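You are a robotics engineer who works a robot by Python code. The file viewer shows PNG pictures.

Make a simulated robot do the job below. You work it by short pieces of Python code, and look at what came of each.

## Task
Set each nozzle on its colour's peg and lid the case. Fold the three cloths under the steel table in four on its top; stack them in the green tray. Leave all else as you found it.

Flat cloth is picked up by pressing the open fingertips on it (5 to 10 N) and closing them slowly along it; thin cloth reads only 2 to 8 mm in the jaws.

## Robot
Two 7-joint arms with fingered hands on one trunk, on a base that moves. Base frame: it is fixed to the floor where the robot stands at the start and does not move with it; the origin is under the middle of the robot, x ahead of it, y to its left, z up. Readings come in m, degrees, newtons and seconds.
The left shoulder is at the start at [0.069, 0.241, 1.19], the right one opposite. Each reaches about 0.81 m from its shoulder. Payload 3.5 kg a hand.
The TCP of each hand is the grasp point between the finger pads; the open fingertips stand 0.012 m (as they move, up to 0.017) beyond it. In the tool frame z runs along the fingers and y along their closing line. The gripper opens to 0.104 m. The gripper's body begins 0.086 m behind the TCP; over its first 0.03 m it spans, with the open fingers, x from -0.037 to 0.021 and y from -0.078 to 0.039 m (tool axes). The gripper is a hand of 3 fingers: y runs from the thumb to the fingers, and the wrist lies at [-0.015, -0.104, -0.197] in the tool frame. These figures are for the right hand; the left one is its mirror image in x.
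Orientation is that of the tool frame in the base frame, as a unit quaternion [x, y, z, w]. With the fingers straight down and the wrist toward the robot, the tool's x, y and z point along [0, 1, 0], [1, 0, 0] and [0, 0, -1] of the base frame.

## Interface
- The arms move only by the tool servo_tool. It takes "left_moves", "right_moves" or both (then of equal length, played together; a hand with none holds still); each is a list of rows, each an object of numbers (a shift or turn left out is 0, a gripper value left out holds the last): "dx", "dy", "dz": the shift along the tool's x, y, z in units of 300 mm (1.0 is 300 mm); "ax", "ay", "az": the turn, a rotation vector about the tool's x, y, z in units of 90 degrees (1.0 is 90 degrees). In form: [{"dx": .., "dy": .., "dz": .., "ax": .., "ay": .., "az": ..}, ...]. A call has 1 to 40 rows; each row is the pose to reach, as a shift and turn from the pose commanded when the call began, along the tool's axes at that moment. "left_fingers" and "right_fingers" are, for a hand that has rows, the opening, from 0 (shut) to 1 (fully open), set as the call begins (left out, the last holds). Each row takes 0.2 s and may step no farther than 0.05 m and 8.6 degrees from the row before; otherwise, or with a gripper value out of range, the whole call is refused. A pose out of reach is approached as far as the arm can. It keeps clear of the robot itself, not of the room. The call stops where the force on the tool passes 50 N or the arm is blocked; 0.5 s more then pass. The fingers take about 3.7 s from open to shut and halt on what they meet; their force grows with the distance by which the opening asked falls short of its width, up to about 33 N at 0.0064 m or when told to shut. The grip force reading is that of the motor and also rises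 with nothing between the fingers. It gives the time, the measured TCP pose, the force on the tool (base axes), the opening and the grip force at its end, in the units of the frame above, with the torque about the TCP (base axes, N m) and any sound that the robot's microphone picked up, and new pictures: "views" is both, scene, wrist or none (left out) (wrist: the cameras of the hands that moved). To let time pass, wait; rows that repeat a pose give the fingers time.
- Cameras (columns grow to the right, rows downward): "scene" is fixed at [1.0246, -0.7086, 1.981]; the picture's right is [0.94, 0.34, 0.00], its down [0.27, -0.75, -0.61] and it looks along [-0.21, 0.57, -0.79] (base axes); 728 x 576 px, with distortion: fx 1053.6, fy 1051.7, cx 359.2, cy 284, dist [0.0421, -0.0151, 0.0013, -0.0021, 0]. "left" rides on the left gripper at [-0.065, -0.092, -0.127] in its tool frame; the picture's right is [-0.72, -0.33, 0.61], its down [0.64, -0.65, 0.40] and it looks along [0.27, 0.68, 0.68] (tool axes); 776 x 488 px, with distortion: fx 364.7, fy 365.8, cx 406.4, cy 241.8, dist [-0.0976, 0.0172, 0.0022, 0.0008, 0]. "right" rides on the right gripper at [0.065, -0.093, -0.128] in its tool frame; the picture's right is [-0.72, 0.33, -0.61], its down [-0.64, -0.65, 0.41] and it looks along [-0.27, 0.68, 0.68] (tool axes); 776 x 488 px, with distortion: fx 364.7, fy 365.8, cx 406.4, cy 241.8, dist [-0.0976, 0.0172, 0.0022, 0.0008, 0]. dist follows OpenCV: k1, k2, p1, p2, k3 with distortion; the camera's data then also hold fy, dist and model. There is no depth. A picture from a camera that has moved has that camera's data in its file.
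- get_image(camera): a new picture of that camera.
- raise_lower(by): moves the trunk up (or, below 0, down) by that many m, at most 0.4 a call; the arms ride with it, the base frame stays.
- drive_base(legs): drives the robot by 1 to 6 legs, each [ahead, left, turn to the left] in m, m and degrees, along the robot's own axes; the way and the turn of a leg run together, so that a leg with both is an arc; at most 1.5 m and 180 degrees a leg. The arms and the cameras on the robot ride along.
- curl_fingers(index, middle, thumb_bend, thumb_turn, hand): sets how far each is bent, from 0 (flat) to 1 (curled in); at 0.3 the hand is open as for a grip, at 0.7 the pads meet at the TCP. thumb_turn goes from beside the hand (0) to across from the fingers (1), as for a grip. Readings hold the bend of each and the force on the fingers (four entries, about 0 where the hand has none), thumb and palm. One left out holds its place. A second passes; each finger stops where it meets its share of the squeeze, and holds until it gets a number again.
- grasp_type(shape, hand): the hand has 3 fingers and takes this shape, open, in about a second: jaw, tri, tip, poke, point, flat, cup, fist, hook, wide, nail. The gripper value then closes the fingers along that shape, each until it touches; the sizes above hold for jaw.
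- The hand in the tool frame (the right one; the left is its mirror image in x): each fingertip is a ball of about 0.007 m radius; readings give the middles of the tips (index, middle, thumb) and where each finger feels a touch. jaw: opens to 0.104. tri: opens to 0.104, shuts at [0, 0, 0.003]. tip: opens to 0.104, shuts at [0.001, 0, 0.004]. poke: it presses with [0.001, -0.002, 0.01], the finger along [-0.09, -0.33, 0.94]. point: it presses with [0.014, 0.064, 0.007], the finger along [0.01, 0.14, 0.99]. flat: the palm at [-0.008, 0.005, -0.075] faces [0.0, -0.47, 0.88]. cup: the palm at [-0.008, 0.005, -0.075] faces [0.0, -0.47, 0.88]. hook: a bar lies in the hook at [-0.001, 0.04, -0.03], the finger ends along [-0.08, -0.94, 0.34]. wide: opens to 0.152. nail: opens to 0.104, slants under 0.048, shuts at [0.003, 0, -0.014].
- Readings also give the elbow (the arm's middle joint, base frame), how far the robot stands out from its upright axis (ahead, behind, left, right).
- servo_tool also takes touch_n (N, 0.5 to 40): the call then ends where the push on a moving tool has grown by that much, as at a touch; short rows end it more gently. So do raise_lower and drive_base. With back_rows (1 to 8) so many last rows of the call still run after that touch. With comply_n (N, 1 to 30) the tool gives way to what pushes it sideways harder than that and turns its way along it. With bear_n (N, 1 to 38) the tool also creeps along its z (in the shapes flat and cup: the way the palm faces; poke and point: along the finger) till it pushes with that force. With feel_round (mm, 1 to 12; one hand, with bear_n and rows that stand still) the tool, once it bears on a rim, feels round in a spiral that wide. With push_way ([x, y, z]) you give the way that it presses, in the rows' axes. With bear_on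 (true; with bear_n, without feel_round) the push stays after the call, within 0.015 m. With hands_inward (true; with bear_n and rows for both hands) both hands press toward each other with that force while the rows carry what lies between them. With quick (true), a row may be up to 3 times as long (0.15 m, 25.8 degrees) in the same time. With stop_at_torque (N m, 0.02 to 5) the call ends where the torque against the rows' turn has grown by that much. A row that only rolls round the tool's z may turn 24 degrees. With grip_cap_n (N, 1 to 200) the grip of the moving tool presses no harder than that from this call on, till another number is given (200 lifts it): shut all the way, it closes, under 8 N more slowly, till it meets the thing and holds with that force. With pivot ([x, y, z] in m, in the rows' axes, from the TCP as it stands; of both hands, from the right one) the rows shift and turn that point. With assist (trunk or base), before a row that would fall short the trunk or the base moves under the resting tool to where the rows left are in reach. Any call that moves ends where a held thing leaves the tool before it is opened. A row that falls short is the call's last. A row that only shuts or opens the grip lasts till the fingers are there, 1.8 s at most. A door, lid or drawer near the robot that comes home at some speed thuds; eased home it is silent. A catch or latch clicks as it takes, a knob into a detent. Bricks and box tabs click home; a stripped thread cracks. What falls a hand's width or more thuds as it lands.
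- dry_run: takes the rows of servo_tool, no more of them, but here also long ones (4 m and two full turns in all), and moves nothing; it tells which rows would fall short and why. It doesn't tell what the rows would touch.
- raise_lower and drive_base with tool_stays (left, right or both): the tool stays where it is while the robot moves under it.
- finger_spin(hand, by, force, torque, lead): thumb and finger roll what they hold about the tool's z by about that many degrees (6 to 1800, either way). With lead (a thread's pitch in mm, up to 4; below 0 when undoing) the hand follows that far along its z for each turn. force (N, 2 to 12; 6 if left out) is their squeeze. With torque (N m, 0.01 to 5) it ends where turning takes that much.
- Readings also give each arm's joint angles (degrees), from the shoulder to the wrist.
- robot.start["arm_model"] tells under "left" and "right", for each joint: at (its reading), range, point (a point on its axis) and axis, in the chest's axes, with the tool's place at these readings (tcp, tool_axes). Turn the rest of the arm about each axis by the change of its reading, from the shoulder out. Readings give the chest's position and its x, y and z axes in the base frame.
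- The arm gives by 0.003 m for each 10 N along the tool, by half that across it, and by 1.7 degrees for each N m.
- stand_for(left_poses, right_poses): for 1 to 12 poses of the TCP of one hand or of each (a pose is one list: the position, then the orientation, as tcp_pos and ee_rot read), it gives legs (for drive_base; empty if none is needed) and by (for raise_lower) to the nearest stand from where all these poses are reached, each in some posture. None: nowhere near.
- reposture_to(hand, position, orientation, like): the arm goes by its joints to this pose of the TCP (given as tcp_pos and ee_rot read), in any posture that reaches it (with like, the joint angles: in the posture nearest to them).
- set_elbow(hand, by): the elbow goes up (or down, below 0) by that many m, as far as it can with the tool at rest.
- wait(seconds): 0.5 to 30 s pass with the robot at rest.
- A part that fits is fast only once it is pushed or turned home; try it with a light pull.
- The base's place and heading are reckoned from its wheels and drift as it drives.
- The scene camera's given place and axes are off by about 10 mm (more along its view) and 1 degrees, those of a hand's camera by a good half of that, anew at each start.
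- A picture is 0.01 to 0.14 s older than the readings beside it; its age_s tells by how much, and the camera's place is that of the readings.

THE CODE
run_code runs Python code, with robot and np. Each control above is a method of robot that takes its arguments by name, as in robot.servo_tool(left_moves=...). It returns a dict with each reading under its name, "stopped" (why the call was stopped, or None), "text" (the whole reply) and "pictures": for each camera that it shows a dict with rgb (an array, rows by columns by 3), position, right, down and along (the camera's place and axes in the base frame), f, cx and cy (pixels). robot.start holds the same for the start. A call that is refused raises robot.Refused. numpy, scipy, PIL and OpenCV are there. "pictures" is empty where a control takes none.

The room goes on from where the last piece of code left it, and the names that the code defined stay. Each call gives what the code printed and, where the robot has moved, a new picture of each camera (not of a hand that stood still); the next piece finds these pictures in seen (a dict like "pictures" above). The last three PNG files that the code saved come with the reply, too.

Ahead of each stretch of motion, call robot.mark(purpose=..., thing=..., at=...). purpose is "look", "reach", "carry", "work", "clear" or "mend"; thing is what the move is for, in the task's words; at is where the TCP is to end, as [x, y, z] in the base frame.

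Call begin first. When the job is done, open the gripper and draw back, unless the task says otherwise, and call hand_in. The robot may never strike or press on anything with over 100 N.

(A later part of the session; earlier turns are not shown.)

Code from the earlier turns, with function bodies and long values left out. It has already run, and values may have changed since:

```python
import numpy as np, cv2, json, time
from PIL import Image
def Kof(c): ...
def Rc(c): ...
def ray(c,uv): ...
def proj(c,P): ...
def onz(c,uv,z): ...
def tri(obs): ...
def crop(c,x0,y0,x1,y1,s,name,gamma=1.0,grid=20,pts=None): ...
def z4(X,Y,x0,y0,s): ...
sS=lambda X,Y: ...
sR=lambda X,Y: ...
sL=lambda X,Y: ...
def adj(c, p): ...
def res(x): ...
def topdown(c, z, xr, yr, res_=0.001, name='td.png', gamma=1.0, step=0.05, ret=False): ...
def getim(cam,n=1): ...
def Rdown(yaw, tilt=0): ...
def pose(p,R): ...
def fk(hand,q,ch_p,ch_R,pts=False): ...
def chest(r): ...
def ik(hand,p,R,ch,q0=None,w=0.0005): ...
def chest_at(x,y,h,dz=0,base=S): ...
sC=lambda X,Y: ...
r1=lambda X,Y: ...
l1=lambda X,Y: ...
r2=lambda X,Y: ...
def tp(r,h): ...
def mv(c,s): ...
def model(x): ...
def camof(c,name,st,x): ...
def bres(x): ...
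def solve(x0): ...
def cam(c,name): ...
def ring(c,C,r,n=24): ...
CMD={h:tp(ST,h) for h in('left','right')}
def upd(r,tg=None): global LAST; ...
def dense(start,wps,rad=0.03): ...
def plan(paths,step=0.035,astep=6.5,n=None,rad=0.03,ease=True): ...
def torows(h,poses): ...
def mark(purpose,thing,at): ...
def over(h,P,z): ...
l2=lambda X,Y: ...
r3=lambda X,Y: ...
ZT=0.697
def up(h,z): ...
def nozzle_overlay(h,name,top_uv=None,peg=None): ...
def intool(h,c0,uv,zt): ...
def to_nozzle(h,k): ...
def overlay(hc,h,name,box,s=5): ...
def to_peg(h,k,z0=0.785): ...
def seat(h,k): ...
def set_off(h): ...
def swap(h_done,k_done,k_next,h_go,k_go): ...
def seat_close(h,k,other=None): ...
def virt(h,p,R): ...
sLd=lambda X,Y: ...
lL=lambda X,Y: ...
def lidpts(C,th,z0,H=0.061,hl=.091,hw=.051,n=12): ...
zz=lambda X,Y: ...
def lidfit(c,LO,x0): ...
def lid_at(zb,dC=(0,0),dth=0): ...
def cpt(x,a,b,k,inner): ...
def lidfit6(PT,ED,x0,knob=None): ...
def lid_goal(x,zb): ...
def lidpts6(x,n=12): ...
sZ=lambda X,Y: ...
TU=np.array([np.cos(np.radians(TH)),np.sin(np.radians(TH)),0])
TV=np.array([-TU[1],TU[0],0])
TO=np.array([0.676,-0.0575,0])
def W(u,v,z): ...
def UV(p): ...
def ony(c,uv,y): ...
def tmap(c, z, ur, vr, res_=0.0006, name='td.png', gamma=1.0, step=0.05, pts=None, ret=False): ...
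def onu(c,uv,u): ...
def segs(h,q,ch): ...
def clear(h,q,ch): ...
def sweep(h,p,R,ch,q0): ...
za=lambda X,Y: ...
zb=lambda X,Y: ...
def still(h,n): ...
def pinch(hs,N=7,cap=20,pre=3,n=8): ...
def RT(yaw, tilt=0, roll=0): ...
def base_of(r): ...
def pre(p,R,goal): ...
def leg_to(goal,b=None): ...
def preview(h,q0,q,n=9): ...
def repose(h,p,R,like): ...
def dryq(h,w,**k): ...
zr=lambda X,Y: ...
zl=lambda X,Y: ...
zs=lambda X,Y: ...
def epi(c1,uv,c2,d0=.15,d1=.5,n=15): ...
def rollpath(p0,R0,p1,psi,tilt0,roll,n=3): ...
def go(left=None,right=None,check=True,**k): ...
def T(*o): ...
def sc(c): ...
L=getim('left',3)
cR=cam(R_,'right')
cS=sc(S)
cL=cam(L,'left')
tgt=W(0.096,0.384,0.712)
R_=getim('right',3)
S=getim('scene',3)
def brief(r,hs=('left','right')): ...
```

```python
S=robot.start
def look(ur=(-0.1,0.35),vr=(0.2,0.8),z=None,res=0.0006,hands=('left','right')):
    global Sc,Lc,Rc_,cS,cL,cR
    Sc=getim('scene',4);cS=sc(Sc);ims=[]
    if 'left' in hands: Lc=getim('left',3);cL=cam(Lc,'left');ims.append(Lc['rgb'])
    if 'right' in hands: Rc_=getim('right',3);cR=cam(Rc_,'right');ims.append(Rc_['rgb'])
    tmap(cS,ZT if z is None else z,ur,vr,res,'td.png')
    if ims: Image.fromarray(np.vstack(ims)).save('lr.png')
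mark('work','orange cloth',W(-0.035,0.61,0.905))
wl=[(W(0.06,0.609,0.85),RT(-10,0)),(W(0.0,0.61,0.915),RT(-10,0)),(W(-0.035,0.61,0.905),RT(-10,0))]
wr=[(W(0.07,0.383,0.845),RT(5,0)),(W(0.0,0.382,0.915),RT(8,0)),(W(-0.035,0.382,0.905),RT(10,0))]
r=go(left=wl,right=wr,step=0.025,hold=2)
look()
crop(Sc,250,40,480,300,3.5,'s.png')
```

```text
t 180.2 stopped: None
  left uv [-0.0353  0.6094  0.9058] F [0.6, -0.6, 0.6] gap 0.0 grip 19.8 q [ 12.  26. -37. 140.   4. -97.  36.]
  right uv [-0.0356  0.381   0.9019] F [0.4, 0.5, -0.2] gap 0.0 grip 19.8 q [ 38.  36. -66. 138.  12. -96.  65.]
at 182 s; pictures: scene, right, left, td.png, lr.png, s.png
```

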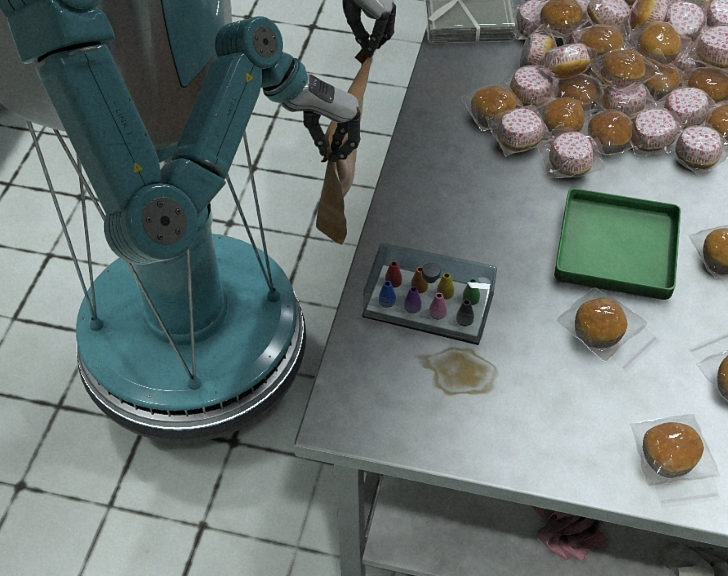

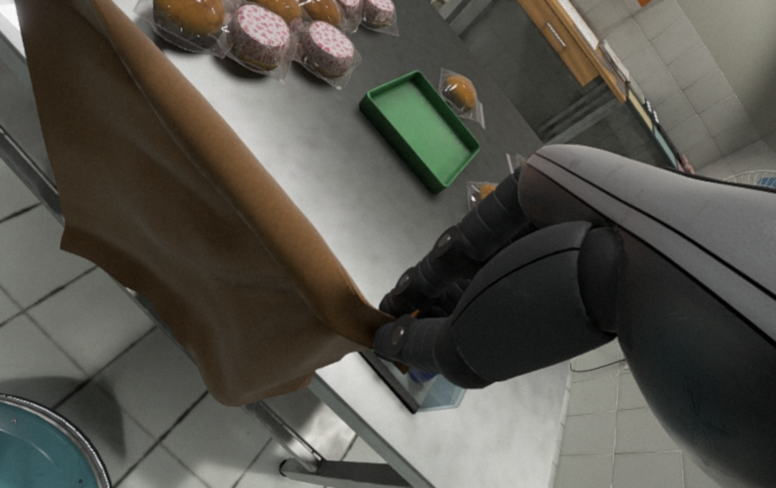

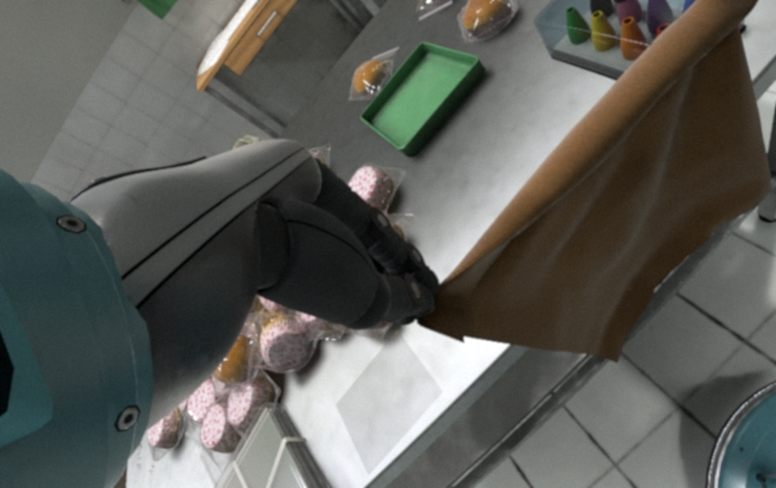

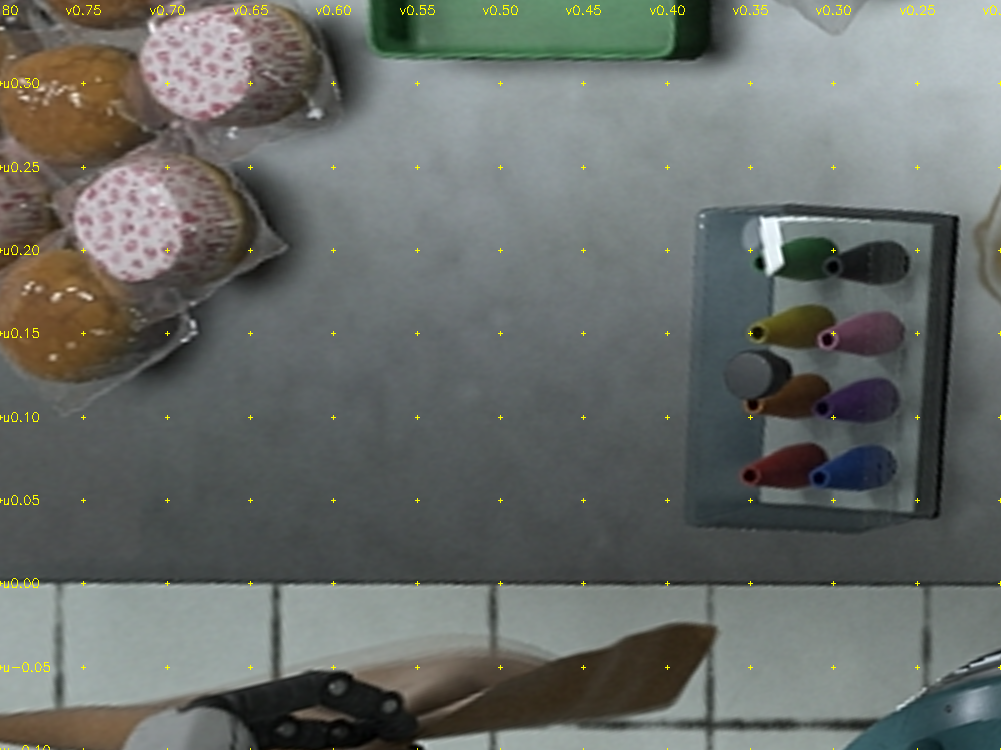

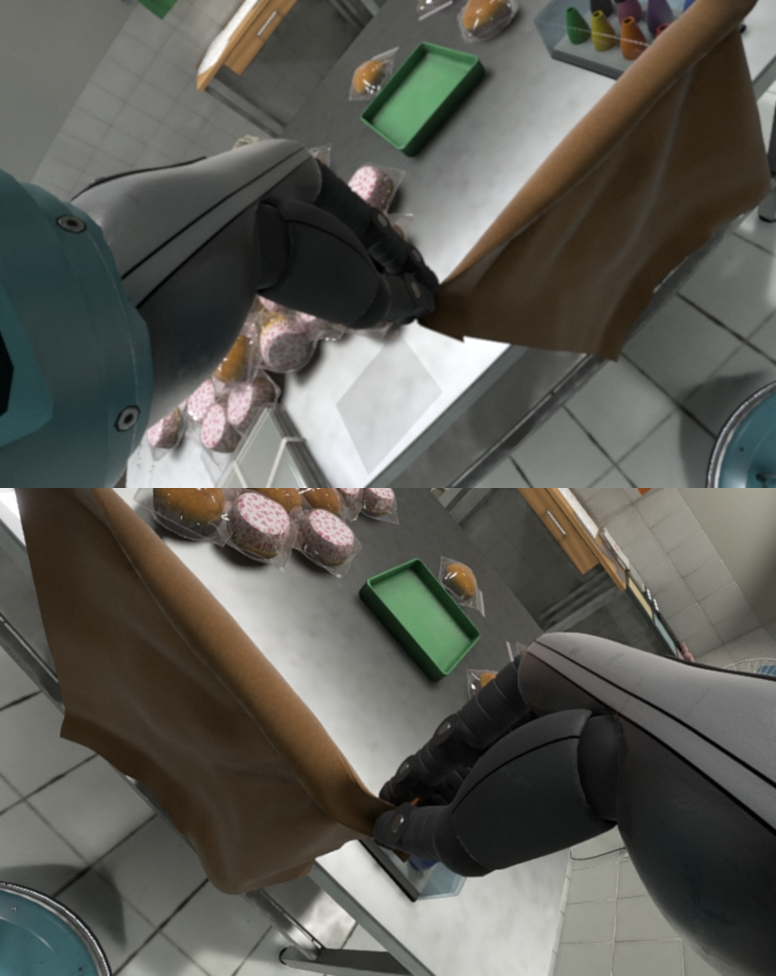

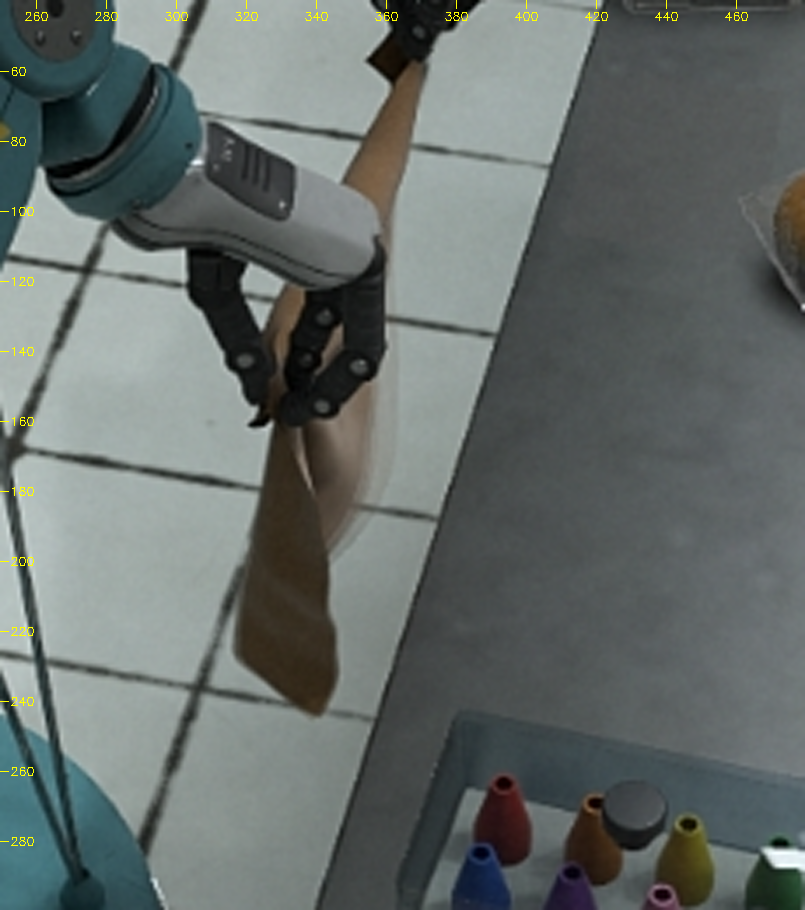

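```python
look()
crop(Rc_,0,150,400,440,2.6,'a.png',gamma=0.6)
crop(Lc,480,0,776,380,2.6,'b.png',gamma=0.6)
crop(Sc,290,120,390,260,7,'s.png',gamma=0.7)
```

```text
at 182 s; pictures: a.png, b.png, s.png
```

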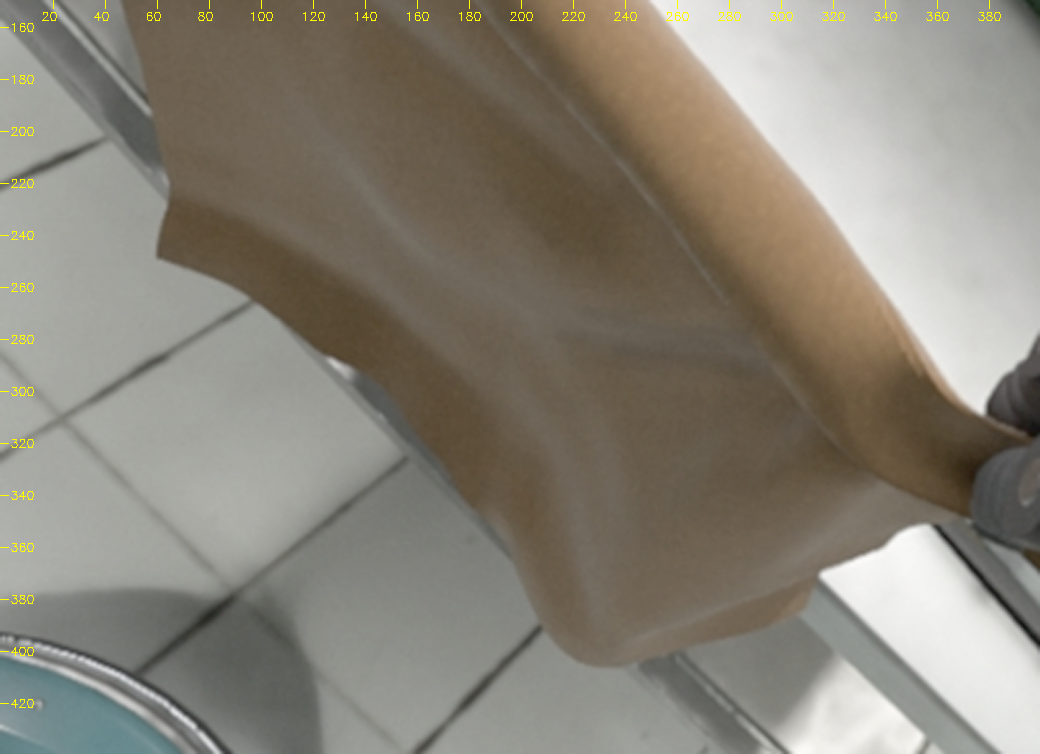

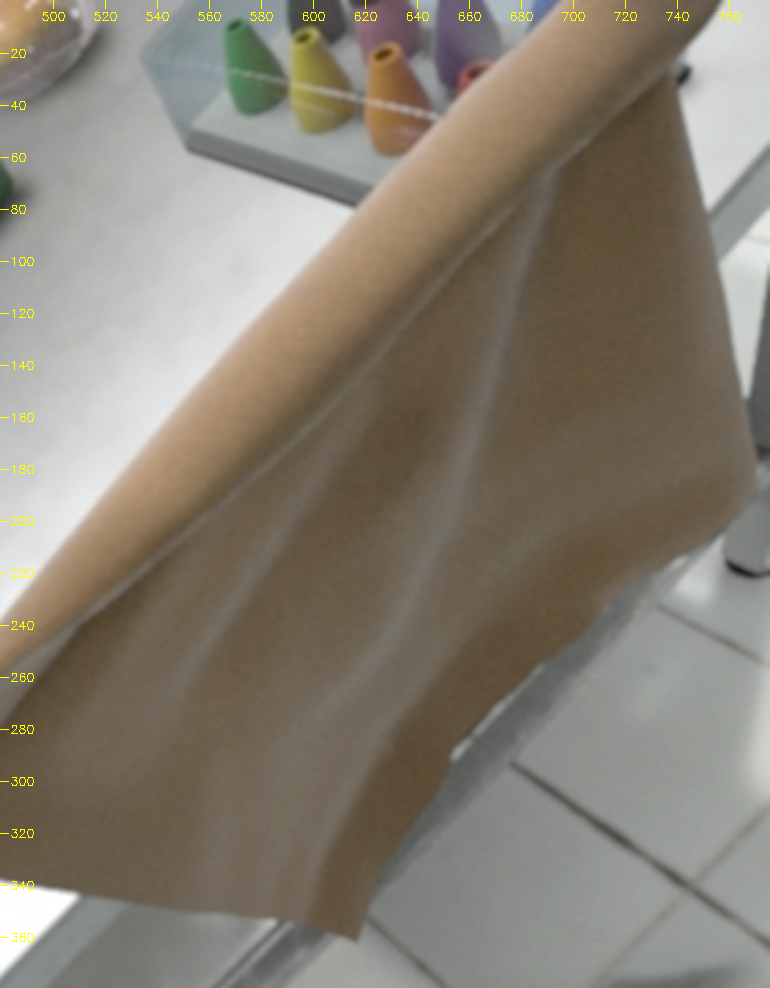

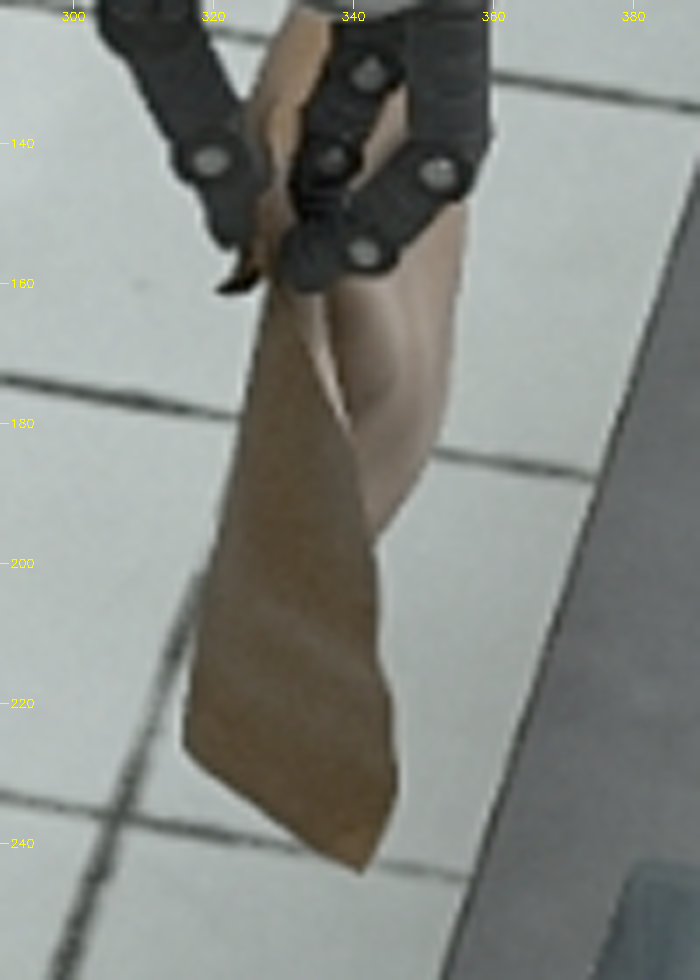

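```python
print('BL',T((cR,(60,248)),(cL,(617,361))))
for p in [(305,387),(314,370),(230,405)]:
    for s_ in [(341,244),(316,226),(346,232)]:
        print(p,s_,T((cR,p),(cS,s_)))
print(T((cL,(769,188)),(cS,(316,226))),T((cL,(769,188)),(cR,(225,404))))
```

```text
BL (array([-0.0671,  0.5683,  0.668 ]), [0.0, 0.0])
(305, 387) (341, 244) (array([-0.0213,  0.3498,  0.7219]), [0.0011, 0.0011])
(305, 387) (316, 226) (array([-0.048 ,  0.3538,  0.7603]), [0.0127, 0.0127])
(305, 387) (346, 232) (array([-0.0212,  0.3571,  0.7392]), [0.0079, 0.0079])
(314, 370) (341, 244) (array([-0.0143,  0.3507,  0.7267]), [0.0062, 0.0062])
(314, 370) (316, 226) (array([-0.0421,  0.3545,  0.7655]), [0.019, 0.019])
(314, 370) (346, 232) (array([-0.0145,  0.358 ,  0.7432]), [0.0009, 0.0009])
(230, 405) (341, 244) (array([-0.0457,  0.3848,  0.6708]), [0.0156, 0.0156])
(230, 405) (316, 226) (array([-0.0698,  0.3847,  0.7148]), [0.0006, 0.0006])
(230, 405) (346, 232) (array([-0.0444,  0.3901,  0.693 ]), [0.0218, 0.0218])
(array([-0.0711,  0.3883,  0.7104]), [0.0005, 0.0005]) (array([-0.07  ,  0.3874,  0.7087]), [0.0002, 0.0002])
at 182 s; pictures: none, as the robot has not moved
```

```python
mark('work','orange cloth',W(0.18,0.603,0.815))
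wl=[(W(-0.032,0.606,0.855),RT(-8,0)),(W(0.06,0.604,0.835),RT(-5,3)),(W(0.18,0.603,0.815),RT(-5,8))]
wr=[(W(-0.04,0.383,0.805),RT(0,0)),(W(0.025,0.381,0.795),RT(0,3)),(W(0.145,0.380,0.78),RT(0,8))]
r=go(left=wl,right=wr,step=0.018,hold=1)
look()
```

```text
t 185.8 stopped: None
  left uv [0.1802 0.6024 0.8158] F [-0.8, -0.7, 0.6] gap 0.0 grip 19.9 q [ 31.  14. -36.  86.   2. -60.  34.]
  right uv [0.1445 0.3791 0.7761] F [-0.3, 0.1, 0.3] gap 0.0 grip 20.2 q [ 42.  23. -68.  86.   1. -62.  69.]
at 186 s; pictures: scene, right, left, td.png, lr.png
```

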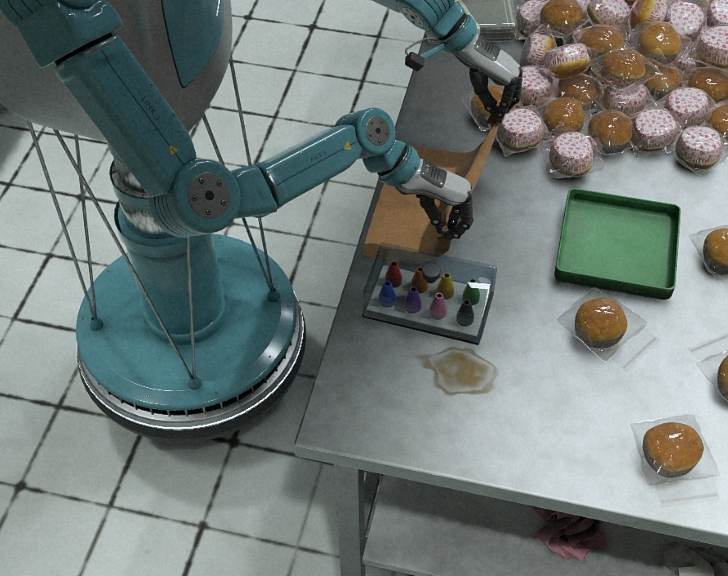

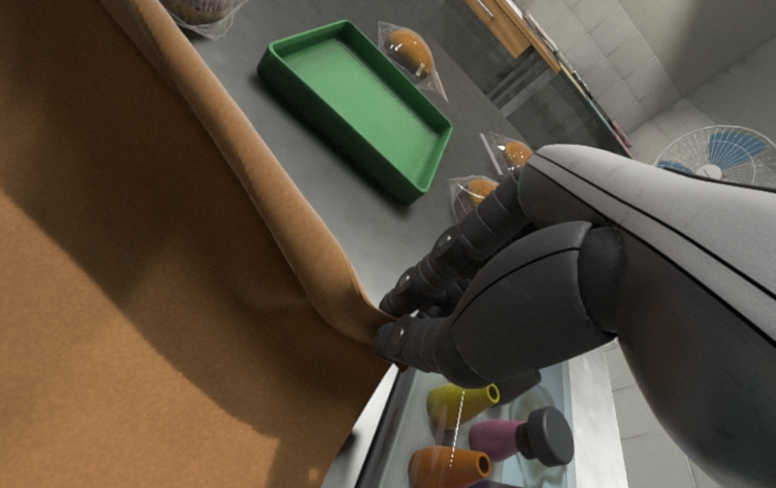

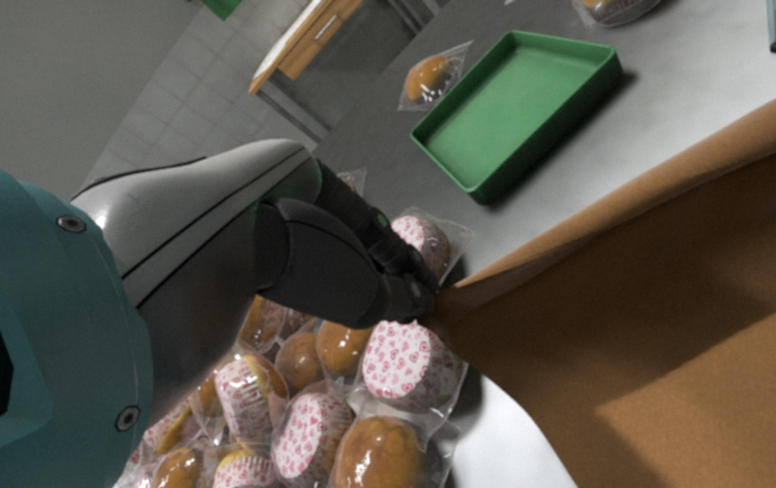

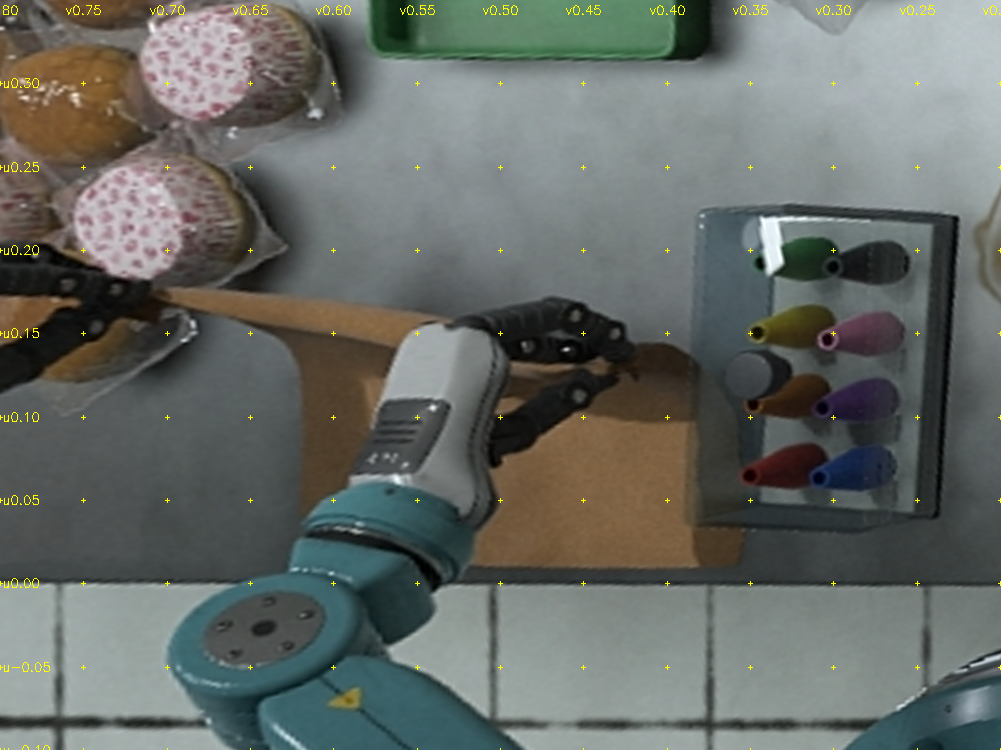

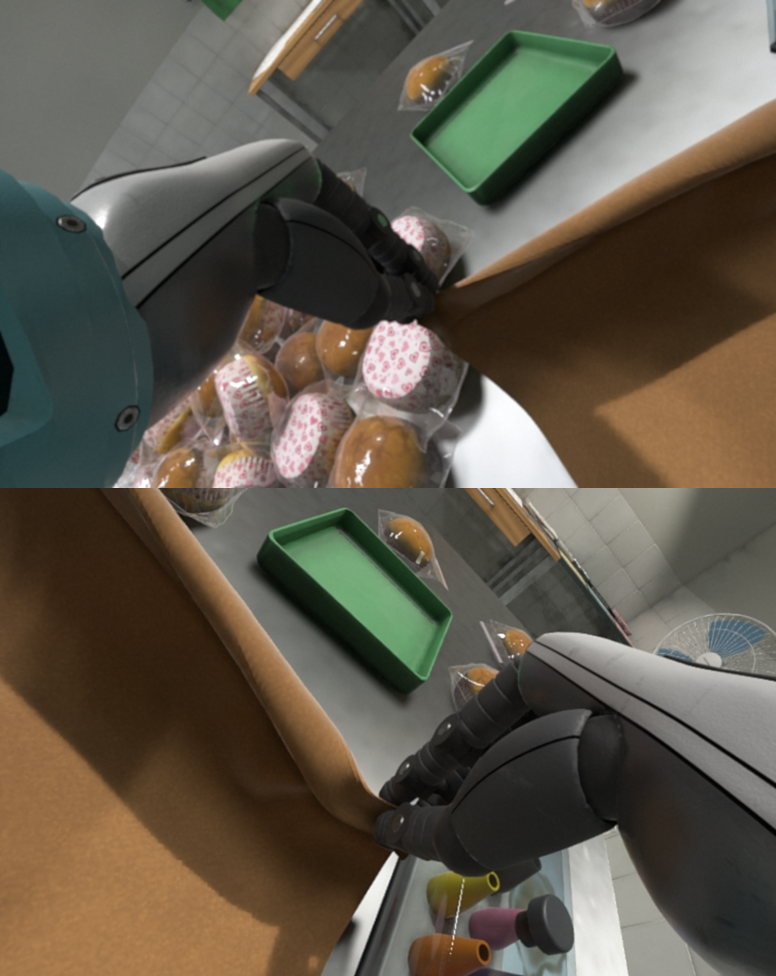

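```python
print([ (j['range']) for j in robot.start['arm_model']['left']['joints']] if 'joints' in robot.start['arm_model']['left'] else robot.start['arm_model']['left'])
mark('work','orange cloth',W(0.045,0.598,0.752))
wl=[(W(0.11,0.601,0.803),RT(-8,-5)),(W(0.045,0.598,0.752),RT(-10,-18))]
wr=[(W(0.118,0.378,0.775),RT(3,-5)),(W(0.078,0.376,0.75),RT(5,-18))]
r=go(left=wl,right=wr,step=0.018,hold=1)
look()
```

```text
{'at': [-7.74, 37.56, 8.53, 143.35, 28.88, -87.1, 24.8], 'range': [[-66.0, 170.0], [-23.0, 147.0], [-147.0, 147.0], [2.0, 144.0], [-164.0, 164.0], [-115.0, 115.0], [-172.0, 172.0]], 'point': [[0.02, 0.1735, 0.0], [0.02, 0.2405, 0.0], [0.0103, 0.2957, -0.0711], [0.0163, 0.4277, -0.2382], [0.0977, 0.4036, -0.1988], [0.2261, 0.3243, -0.0844], [0.2649, 0.3243, -0.1233]], 'axis': [[0.0, -1.0, 0.0], [0.9909, 0.0, -0.1346], [0.1067, -0.6095, 0.7855], [0.0658, -0.784, -0.6173], [-0.6778, 0.4189, -0.6043], [-0.2961, -0.9078, -0.2972], [-0.7064, -0.0013, 0.7078]], 'slides': [False, False, False, False, False, False, False], 'tcp': [0.3568, 0.3095, -0.2654], 'tool_axes': [[-0.0009, 1.0, 0.001], [0.9904, 0.0007, 0.1382], [0.1382, 0.0011, -0.9904]]}
t 188.3 stopped: None
  left uv [0.044  0.5976 0.7525] F [0.2, -0.8, 0.3] gap 0.0 grip 20.8 q [ 24.  15. -38.  92.  14. -81.  28.]
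  right uv [0.078  0.3756 0.7492] F [0.2, -0.8, 0.3] gap 0.0 grip 19.4 q [ 46.  22. -67.  82.  30. -71.  52.]
at 188 s; pictures: scene, right, left, td.png, lr.png
```

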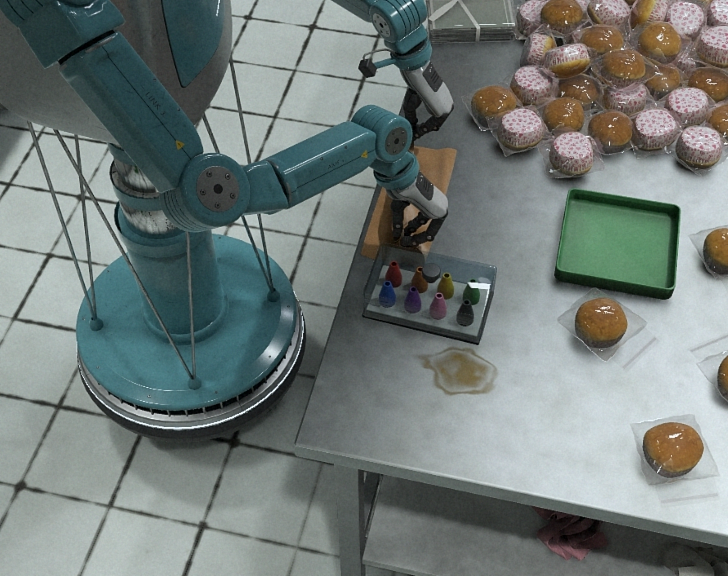

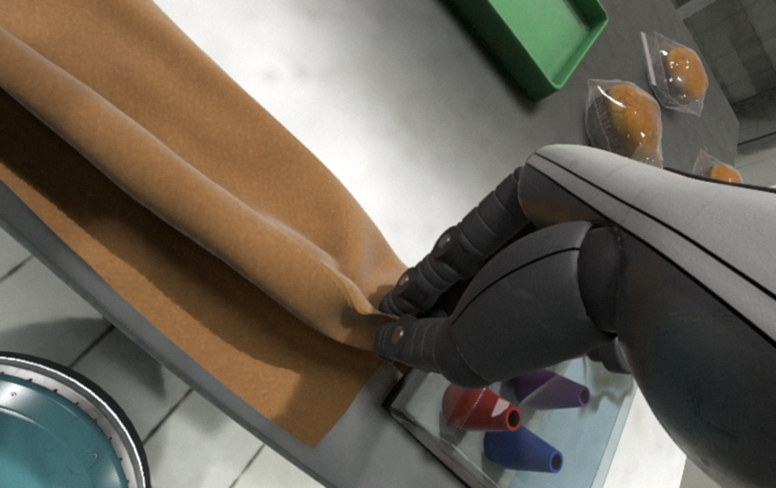

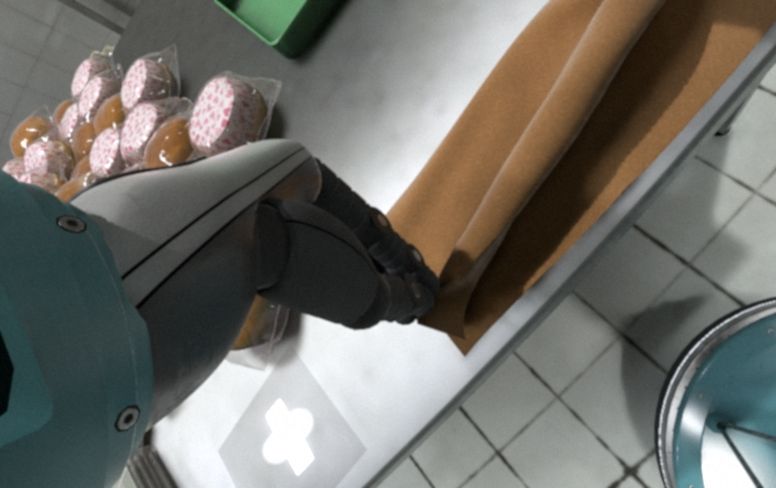

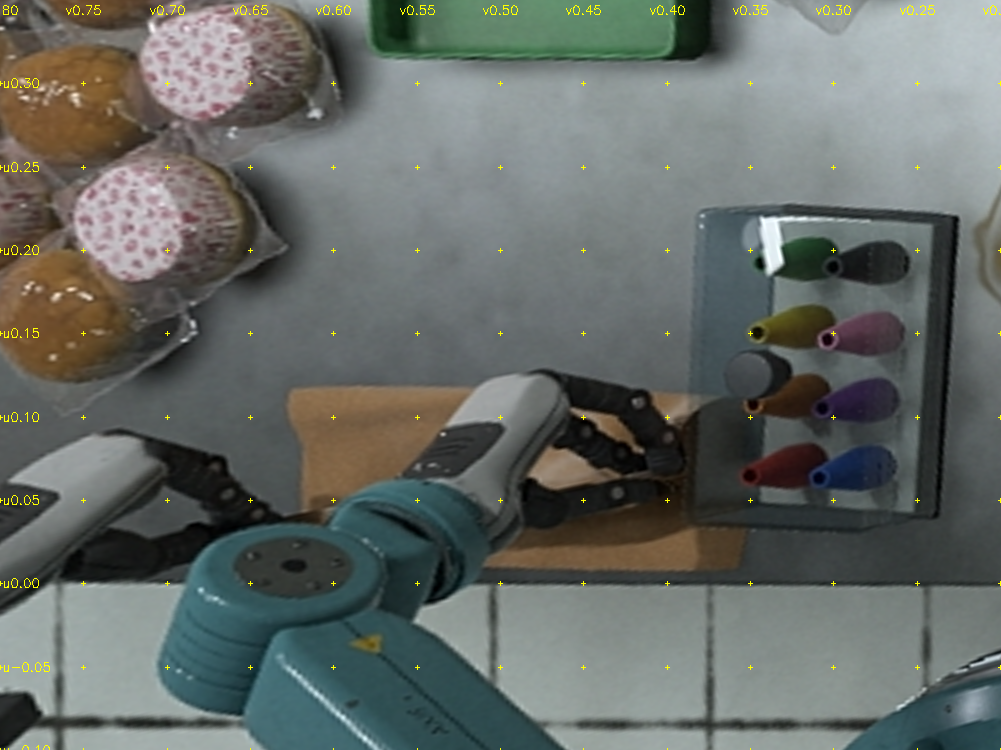

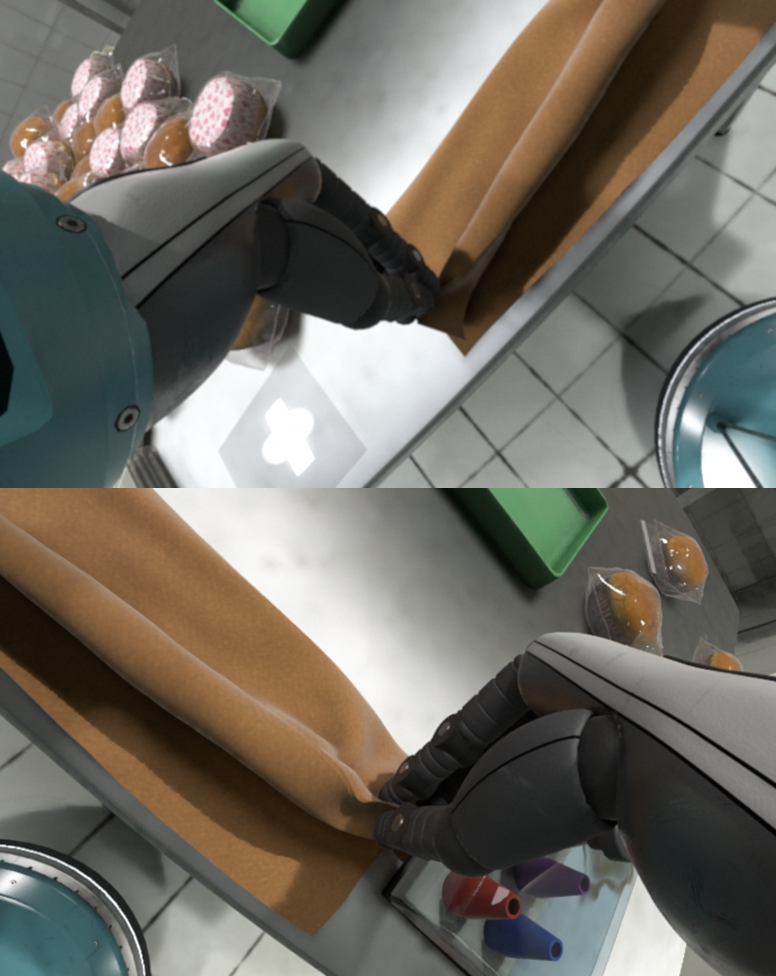

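```python
print('BL',UV(onz(cL,(466,354),0.698)),'BR',UV(onz(cR,(313,447),0.698)))
crop(Lc,400,0,700,380,2.7,'a.png',gamma=0.6)
crop(Rc_,0,0,420,460,2.3,'b.png',gamma=0.6)
crop(Sc,350,130,470,290,6,'s.png',gamma=0.7)
```

```text
BL [0.0149 0.6164 0.698 ] BR [0.0115 0.3522 0.698 ]
at 188 s; pictures: a.png, b.png, s.png
```

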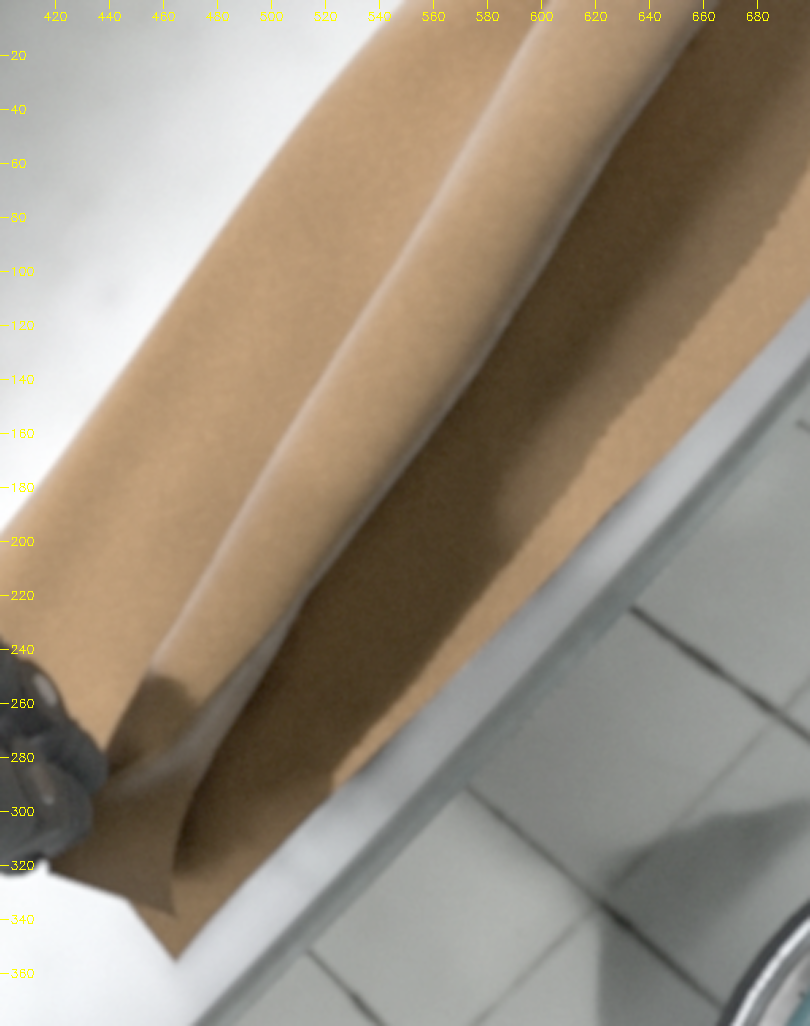

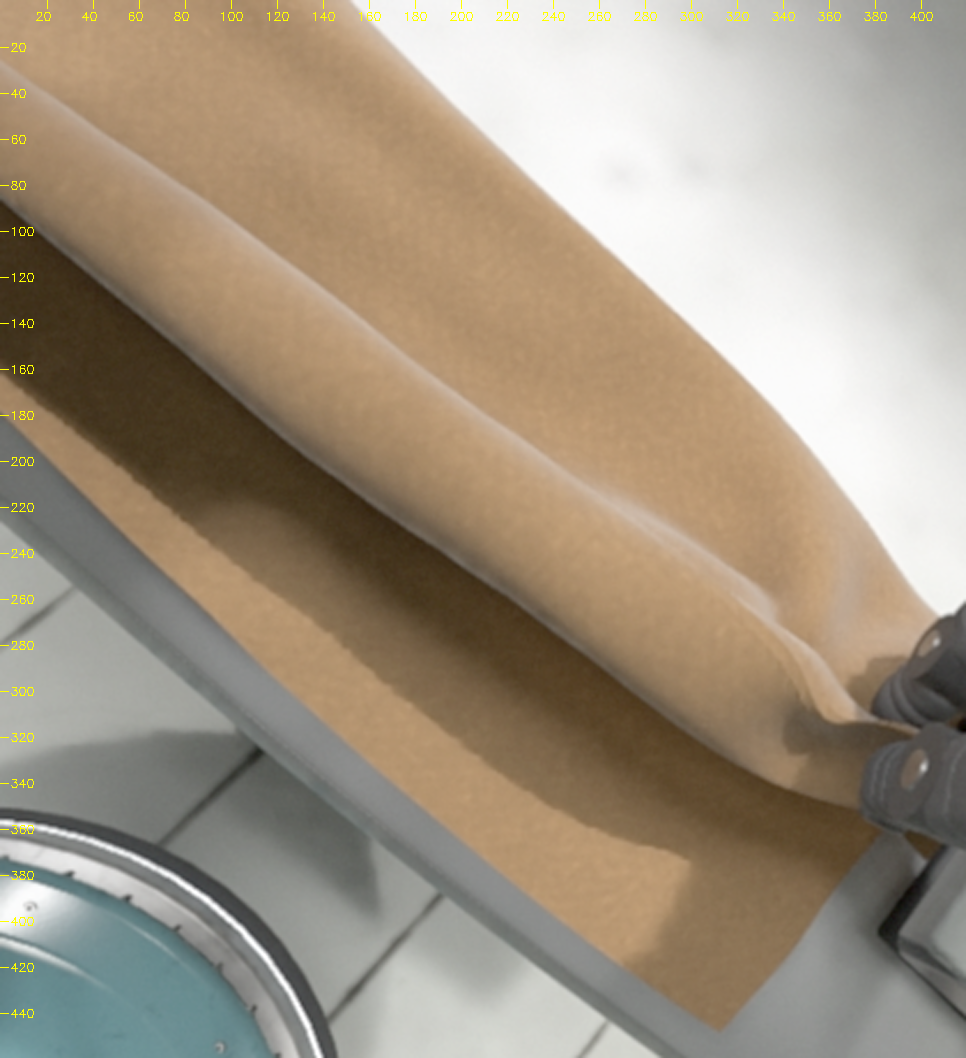

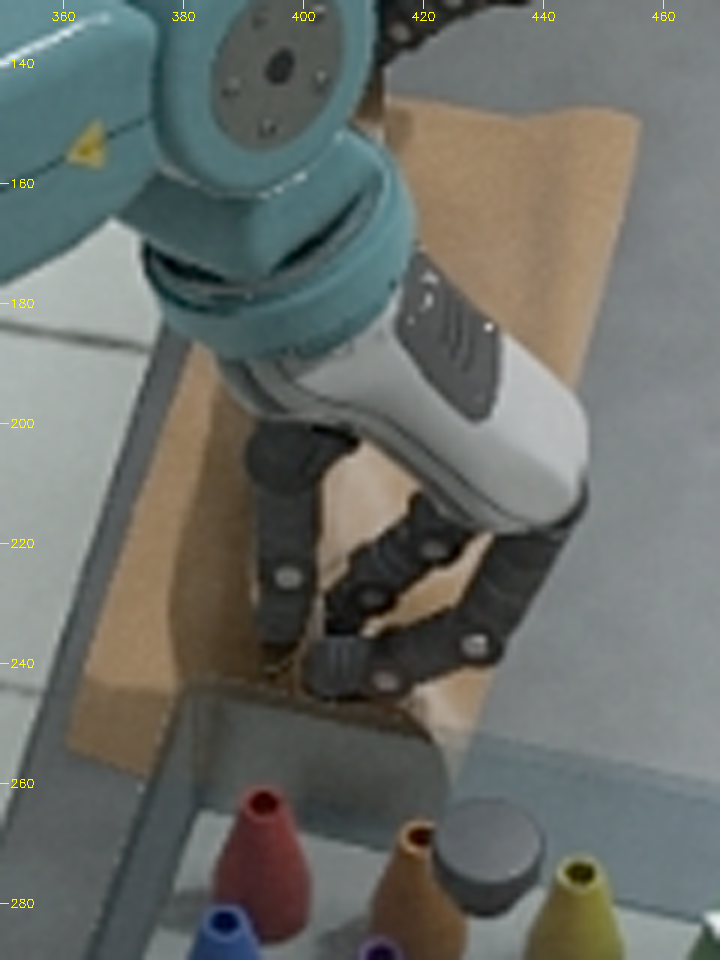

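```python
def onv(c,px,v):
    d=ray(c,px); d=d[1] if isinstance(d,tuple) else d
    o=c['position']; t=(v-(o-TO)@TV)/(d@TV); return UV(o+t*d)
def onu(c,px,u):
    d=ray(c,px); d=d[1] if isinstance(d,tuple) else d
    o=c['position']; t=(u-(o-TO)@TU)/(d@TU); return UV(o+t*d)
for p in [(413.5,146),(425,148),(437,149.5),(447,147.5),(453,148),(456,150.5)]: print(p,onv(cS,p,0.6165))
for p in [(400,215),(440,160),(480,85),(540,5)]: print('far outline L',p,onu(cL,p,0.121))
for p in [(160,5),(240,80),(320,160),(380,235)]: print('far outline R',p,onu(cR,p,0.121))
# hem curve: intersect
hemL=[(464,338),(466,310),(480,275),(512,220),(560,155),(600,95),(640,30)]
hemR=np.array([(0,88),(60,138),(120,190),(200,250),(280,305),(340,340),(372,350)],float)
hr=np.array([np.interp(np.linspace(0,6,300),range(7),hemR[:,k]) for k in (0,1)]).T
for p in hemL:
    best=min(((T((cL,p),(cR,tuple(q)))) for q in hr[::3]),key=lambda t:max(t[1]))
    print(p,best)
```

```text
(413.5, 146) [0.043  0.6165 0.6979]
(425, 148) [0.0633 0.6165 0.6975]
(437, 149.5) [0.0844 0.6165 0.6985]
(447, 147.5) [0.1015 0.6165 0.707 ]
(453, 148) [0.1119 0.6165 0.708 ]
(456, 150.5) [0.1175 0.6165 0.7033]
far outline L (400, 215) [0.121 0.586 0.684]
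far outline L (440, 160) [0.121  0.5364 0.6886]
far outline L (480, 85) [0.121  0.4831 0.7082]
far outline L (540, 5) [0.121  0.4216 0.7125]
far outline R (160, 5) [0.121  0.5666 0.7055]
far outline R (240, 80) [0.121  0.5094 0.7116]
far outline R (320, 160) [0.121  0.4515 0.7138]
far outline R (380, 235) [0.121  0.3976 0.7025]
(464, 338) (array([0.0498, 0.6494, 0.5645]), [0.0001, 0.0001])
(466, 310) (array([0.0454, 0.6096, 0.6424]), [0.0017, 0.0017])
(480, 275) (array([0.0417, 0.5764, 0.6905]), [0.0013, 0.0013])
(512, 220) (array([0.0383, 0.5397, 0.7291]), [0.0001, 0.0001])
(560, 155) (array([0.0403, 0.4999, 0.732 ]), [0.0001, 0.0001])
(600, 95) (array([0.0422, 0.4676, 0.7388]), [0.0001, 0.0001])
(640, 30) (array([0.0461, 0.4329, 0.7425]), [0.0001, 0.0001])
at 188 s; pictures: none, as the robot has not moved
```

```python
mark('mend','orange cloth',W(0.075,0.597,0.742))
wl=[(W(0.11,0.599,0.795),RT(-8,-8)),(W(0.172,0.60,0.812),RT(-8,-2))]
wr=[(W(0.11,0.377,0.768),RT(3,-8)),(W(0.145,0.377,0.773),RT(3,-2))]
r=go(left=wl,right=wr,step=0.02,quiet=True)
wl=[(W(0.14,0.598,0.80),RT(-8,-6)),(W(0.075,0.597,0.740),RT(-10,-18))]
wr=[(W(0.135,0.376,0.762),RT(3,-6)),(W(0.10,0.375,0.735),RT(5,-18))]
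r=go(left=wl,right=wr,step=0.014,hold=1)
look()
```

```text
t 194.0 stopped: None
  left uv [0.074  0.5969 0.7405] F [0.3, -0.5, 0.7] gap 0.0 grip 20.0 q [ 29.  13. -39.  82.  15. -76.  26.]
  right uv [0.0993 0.3748 0.7343] F [0.2, -0.8, 0.5] gap 0.0 grip 20.0 q [ 47.  19. -68.  73.  31. -67.  49.]
at 194 s; pictures: scene, right, left, td.png, lr.png
```

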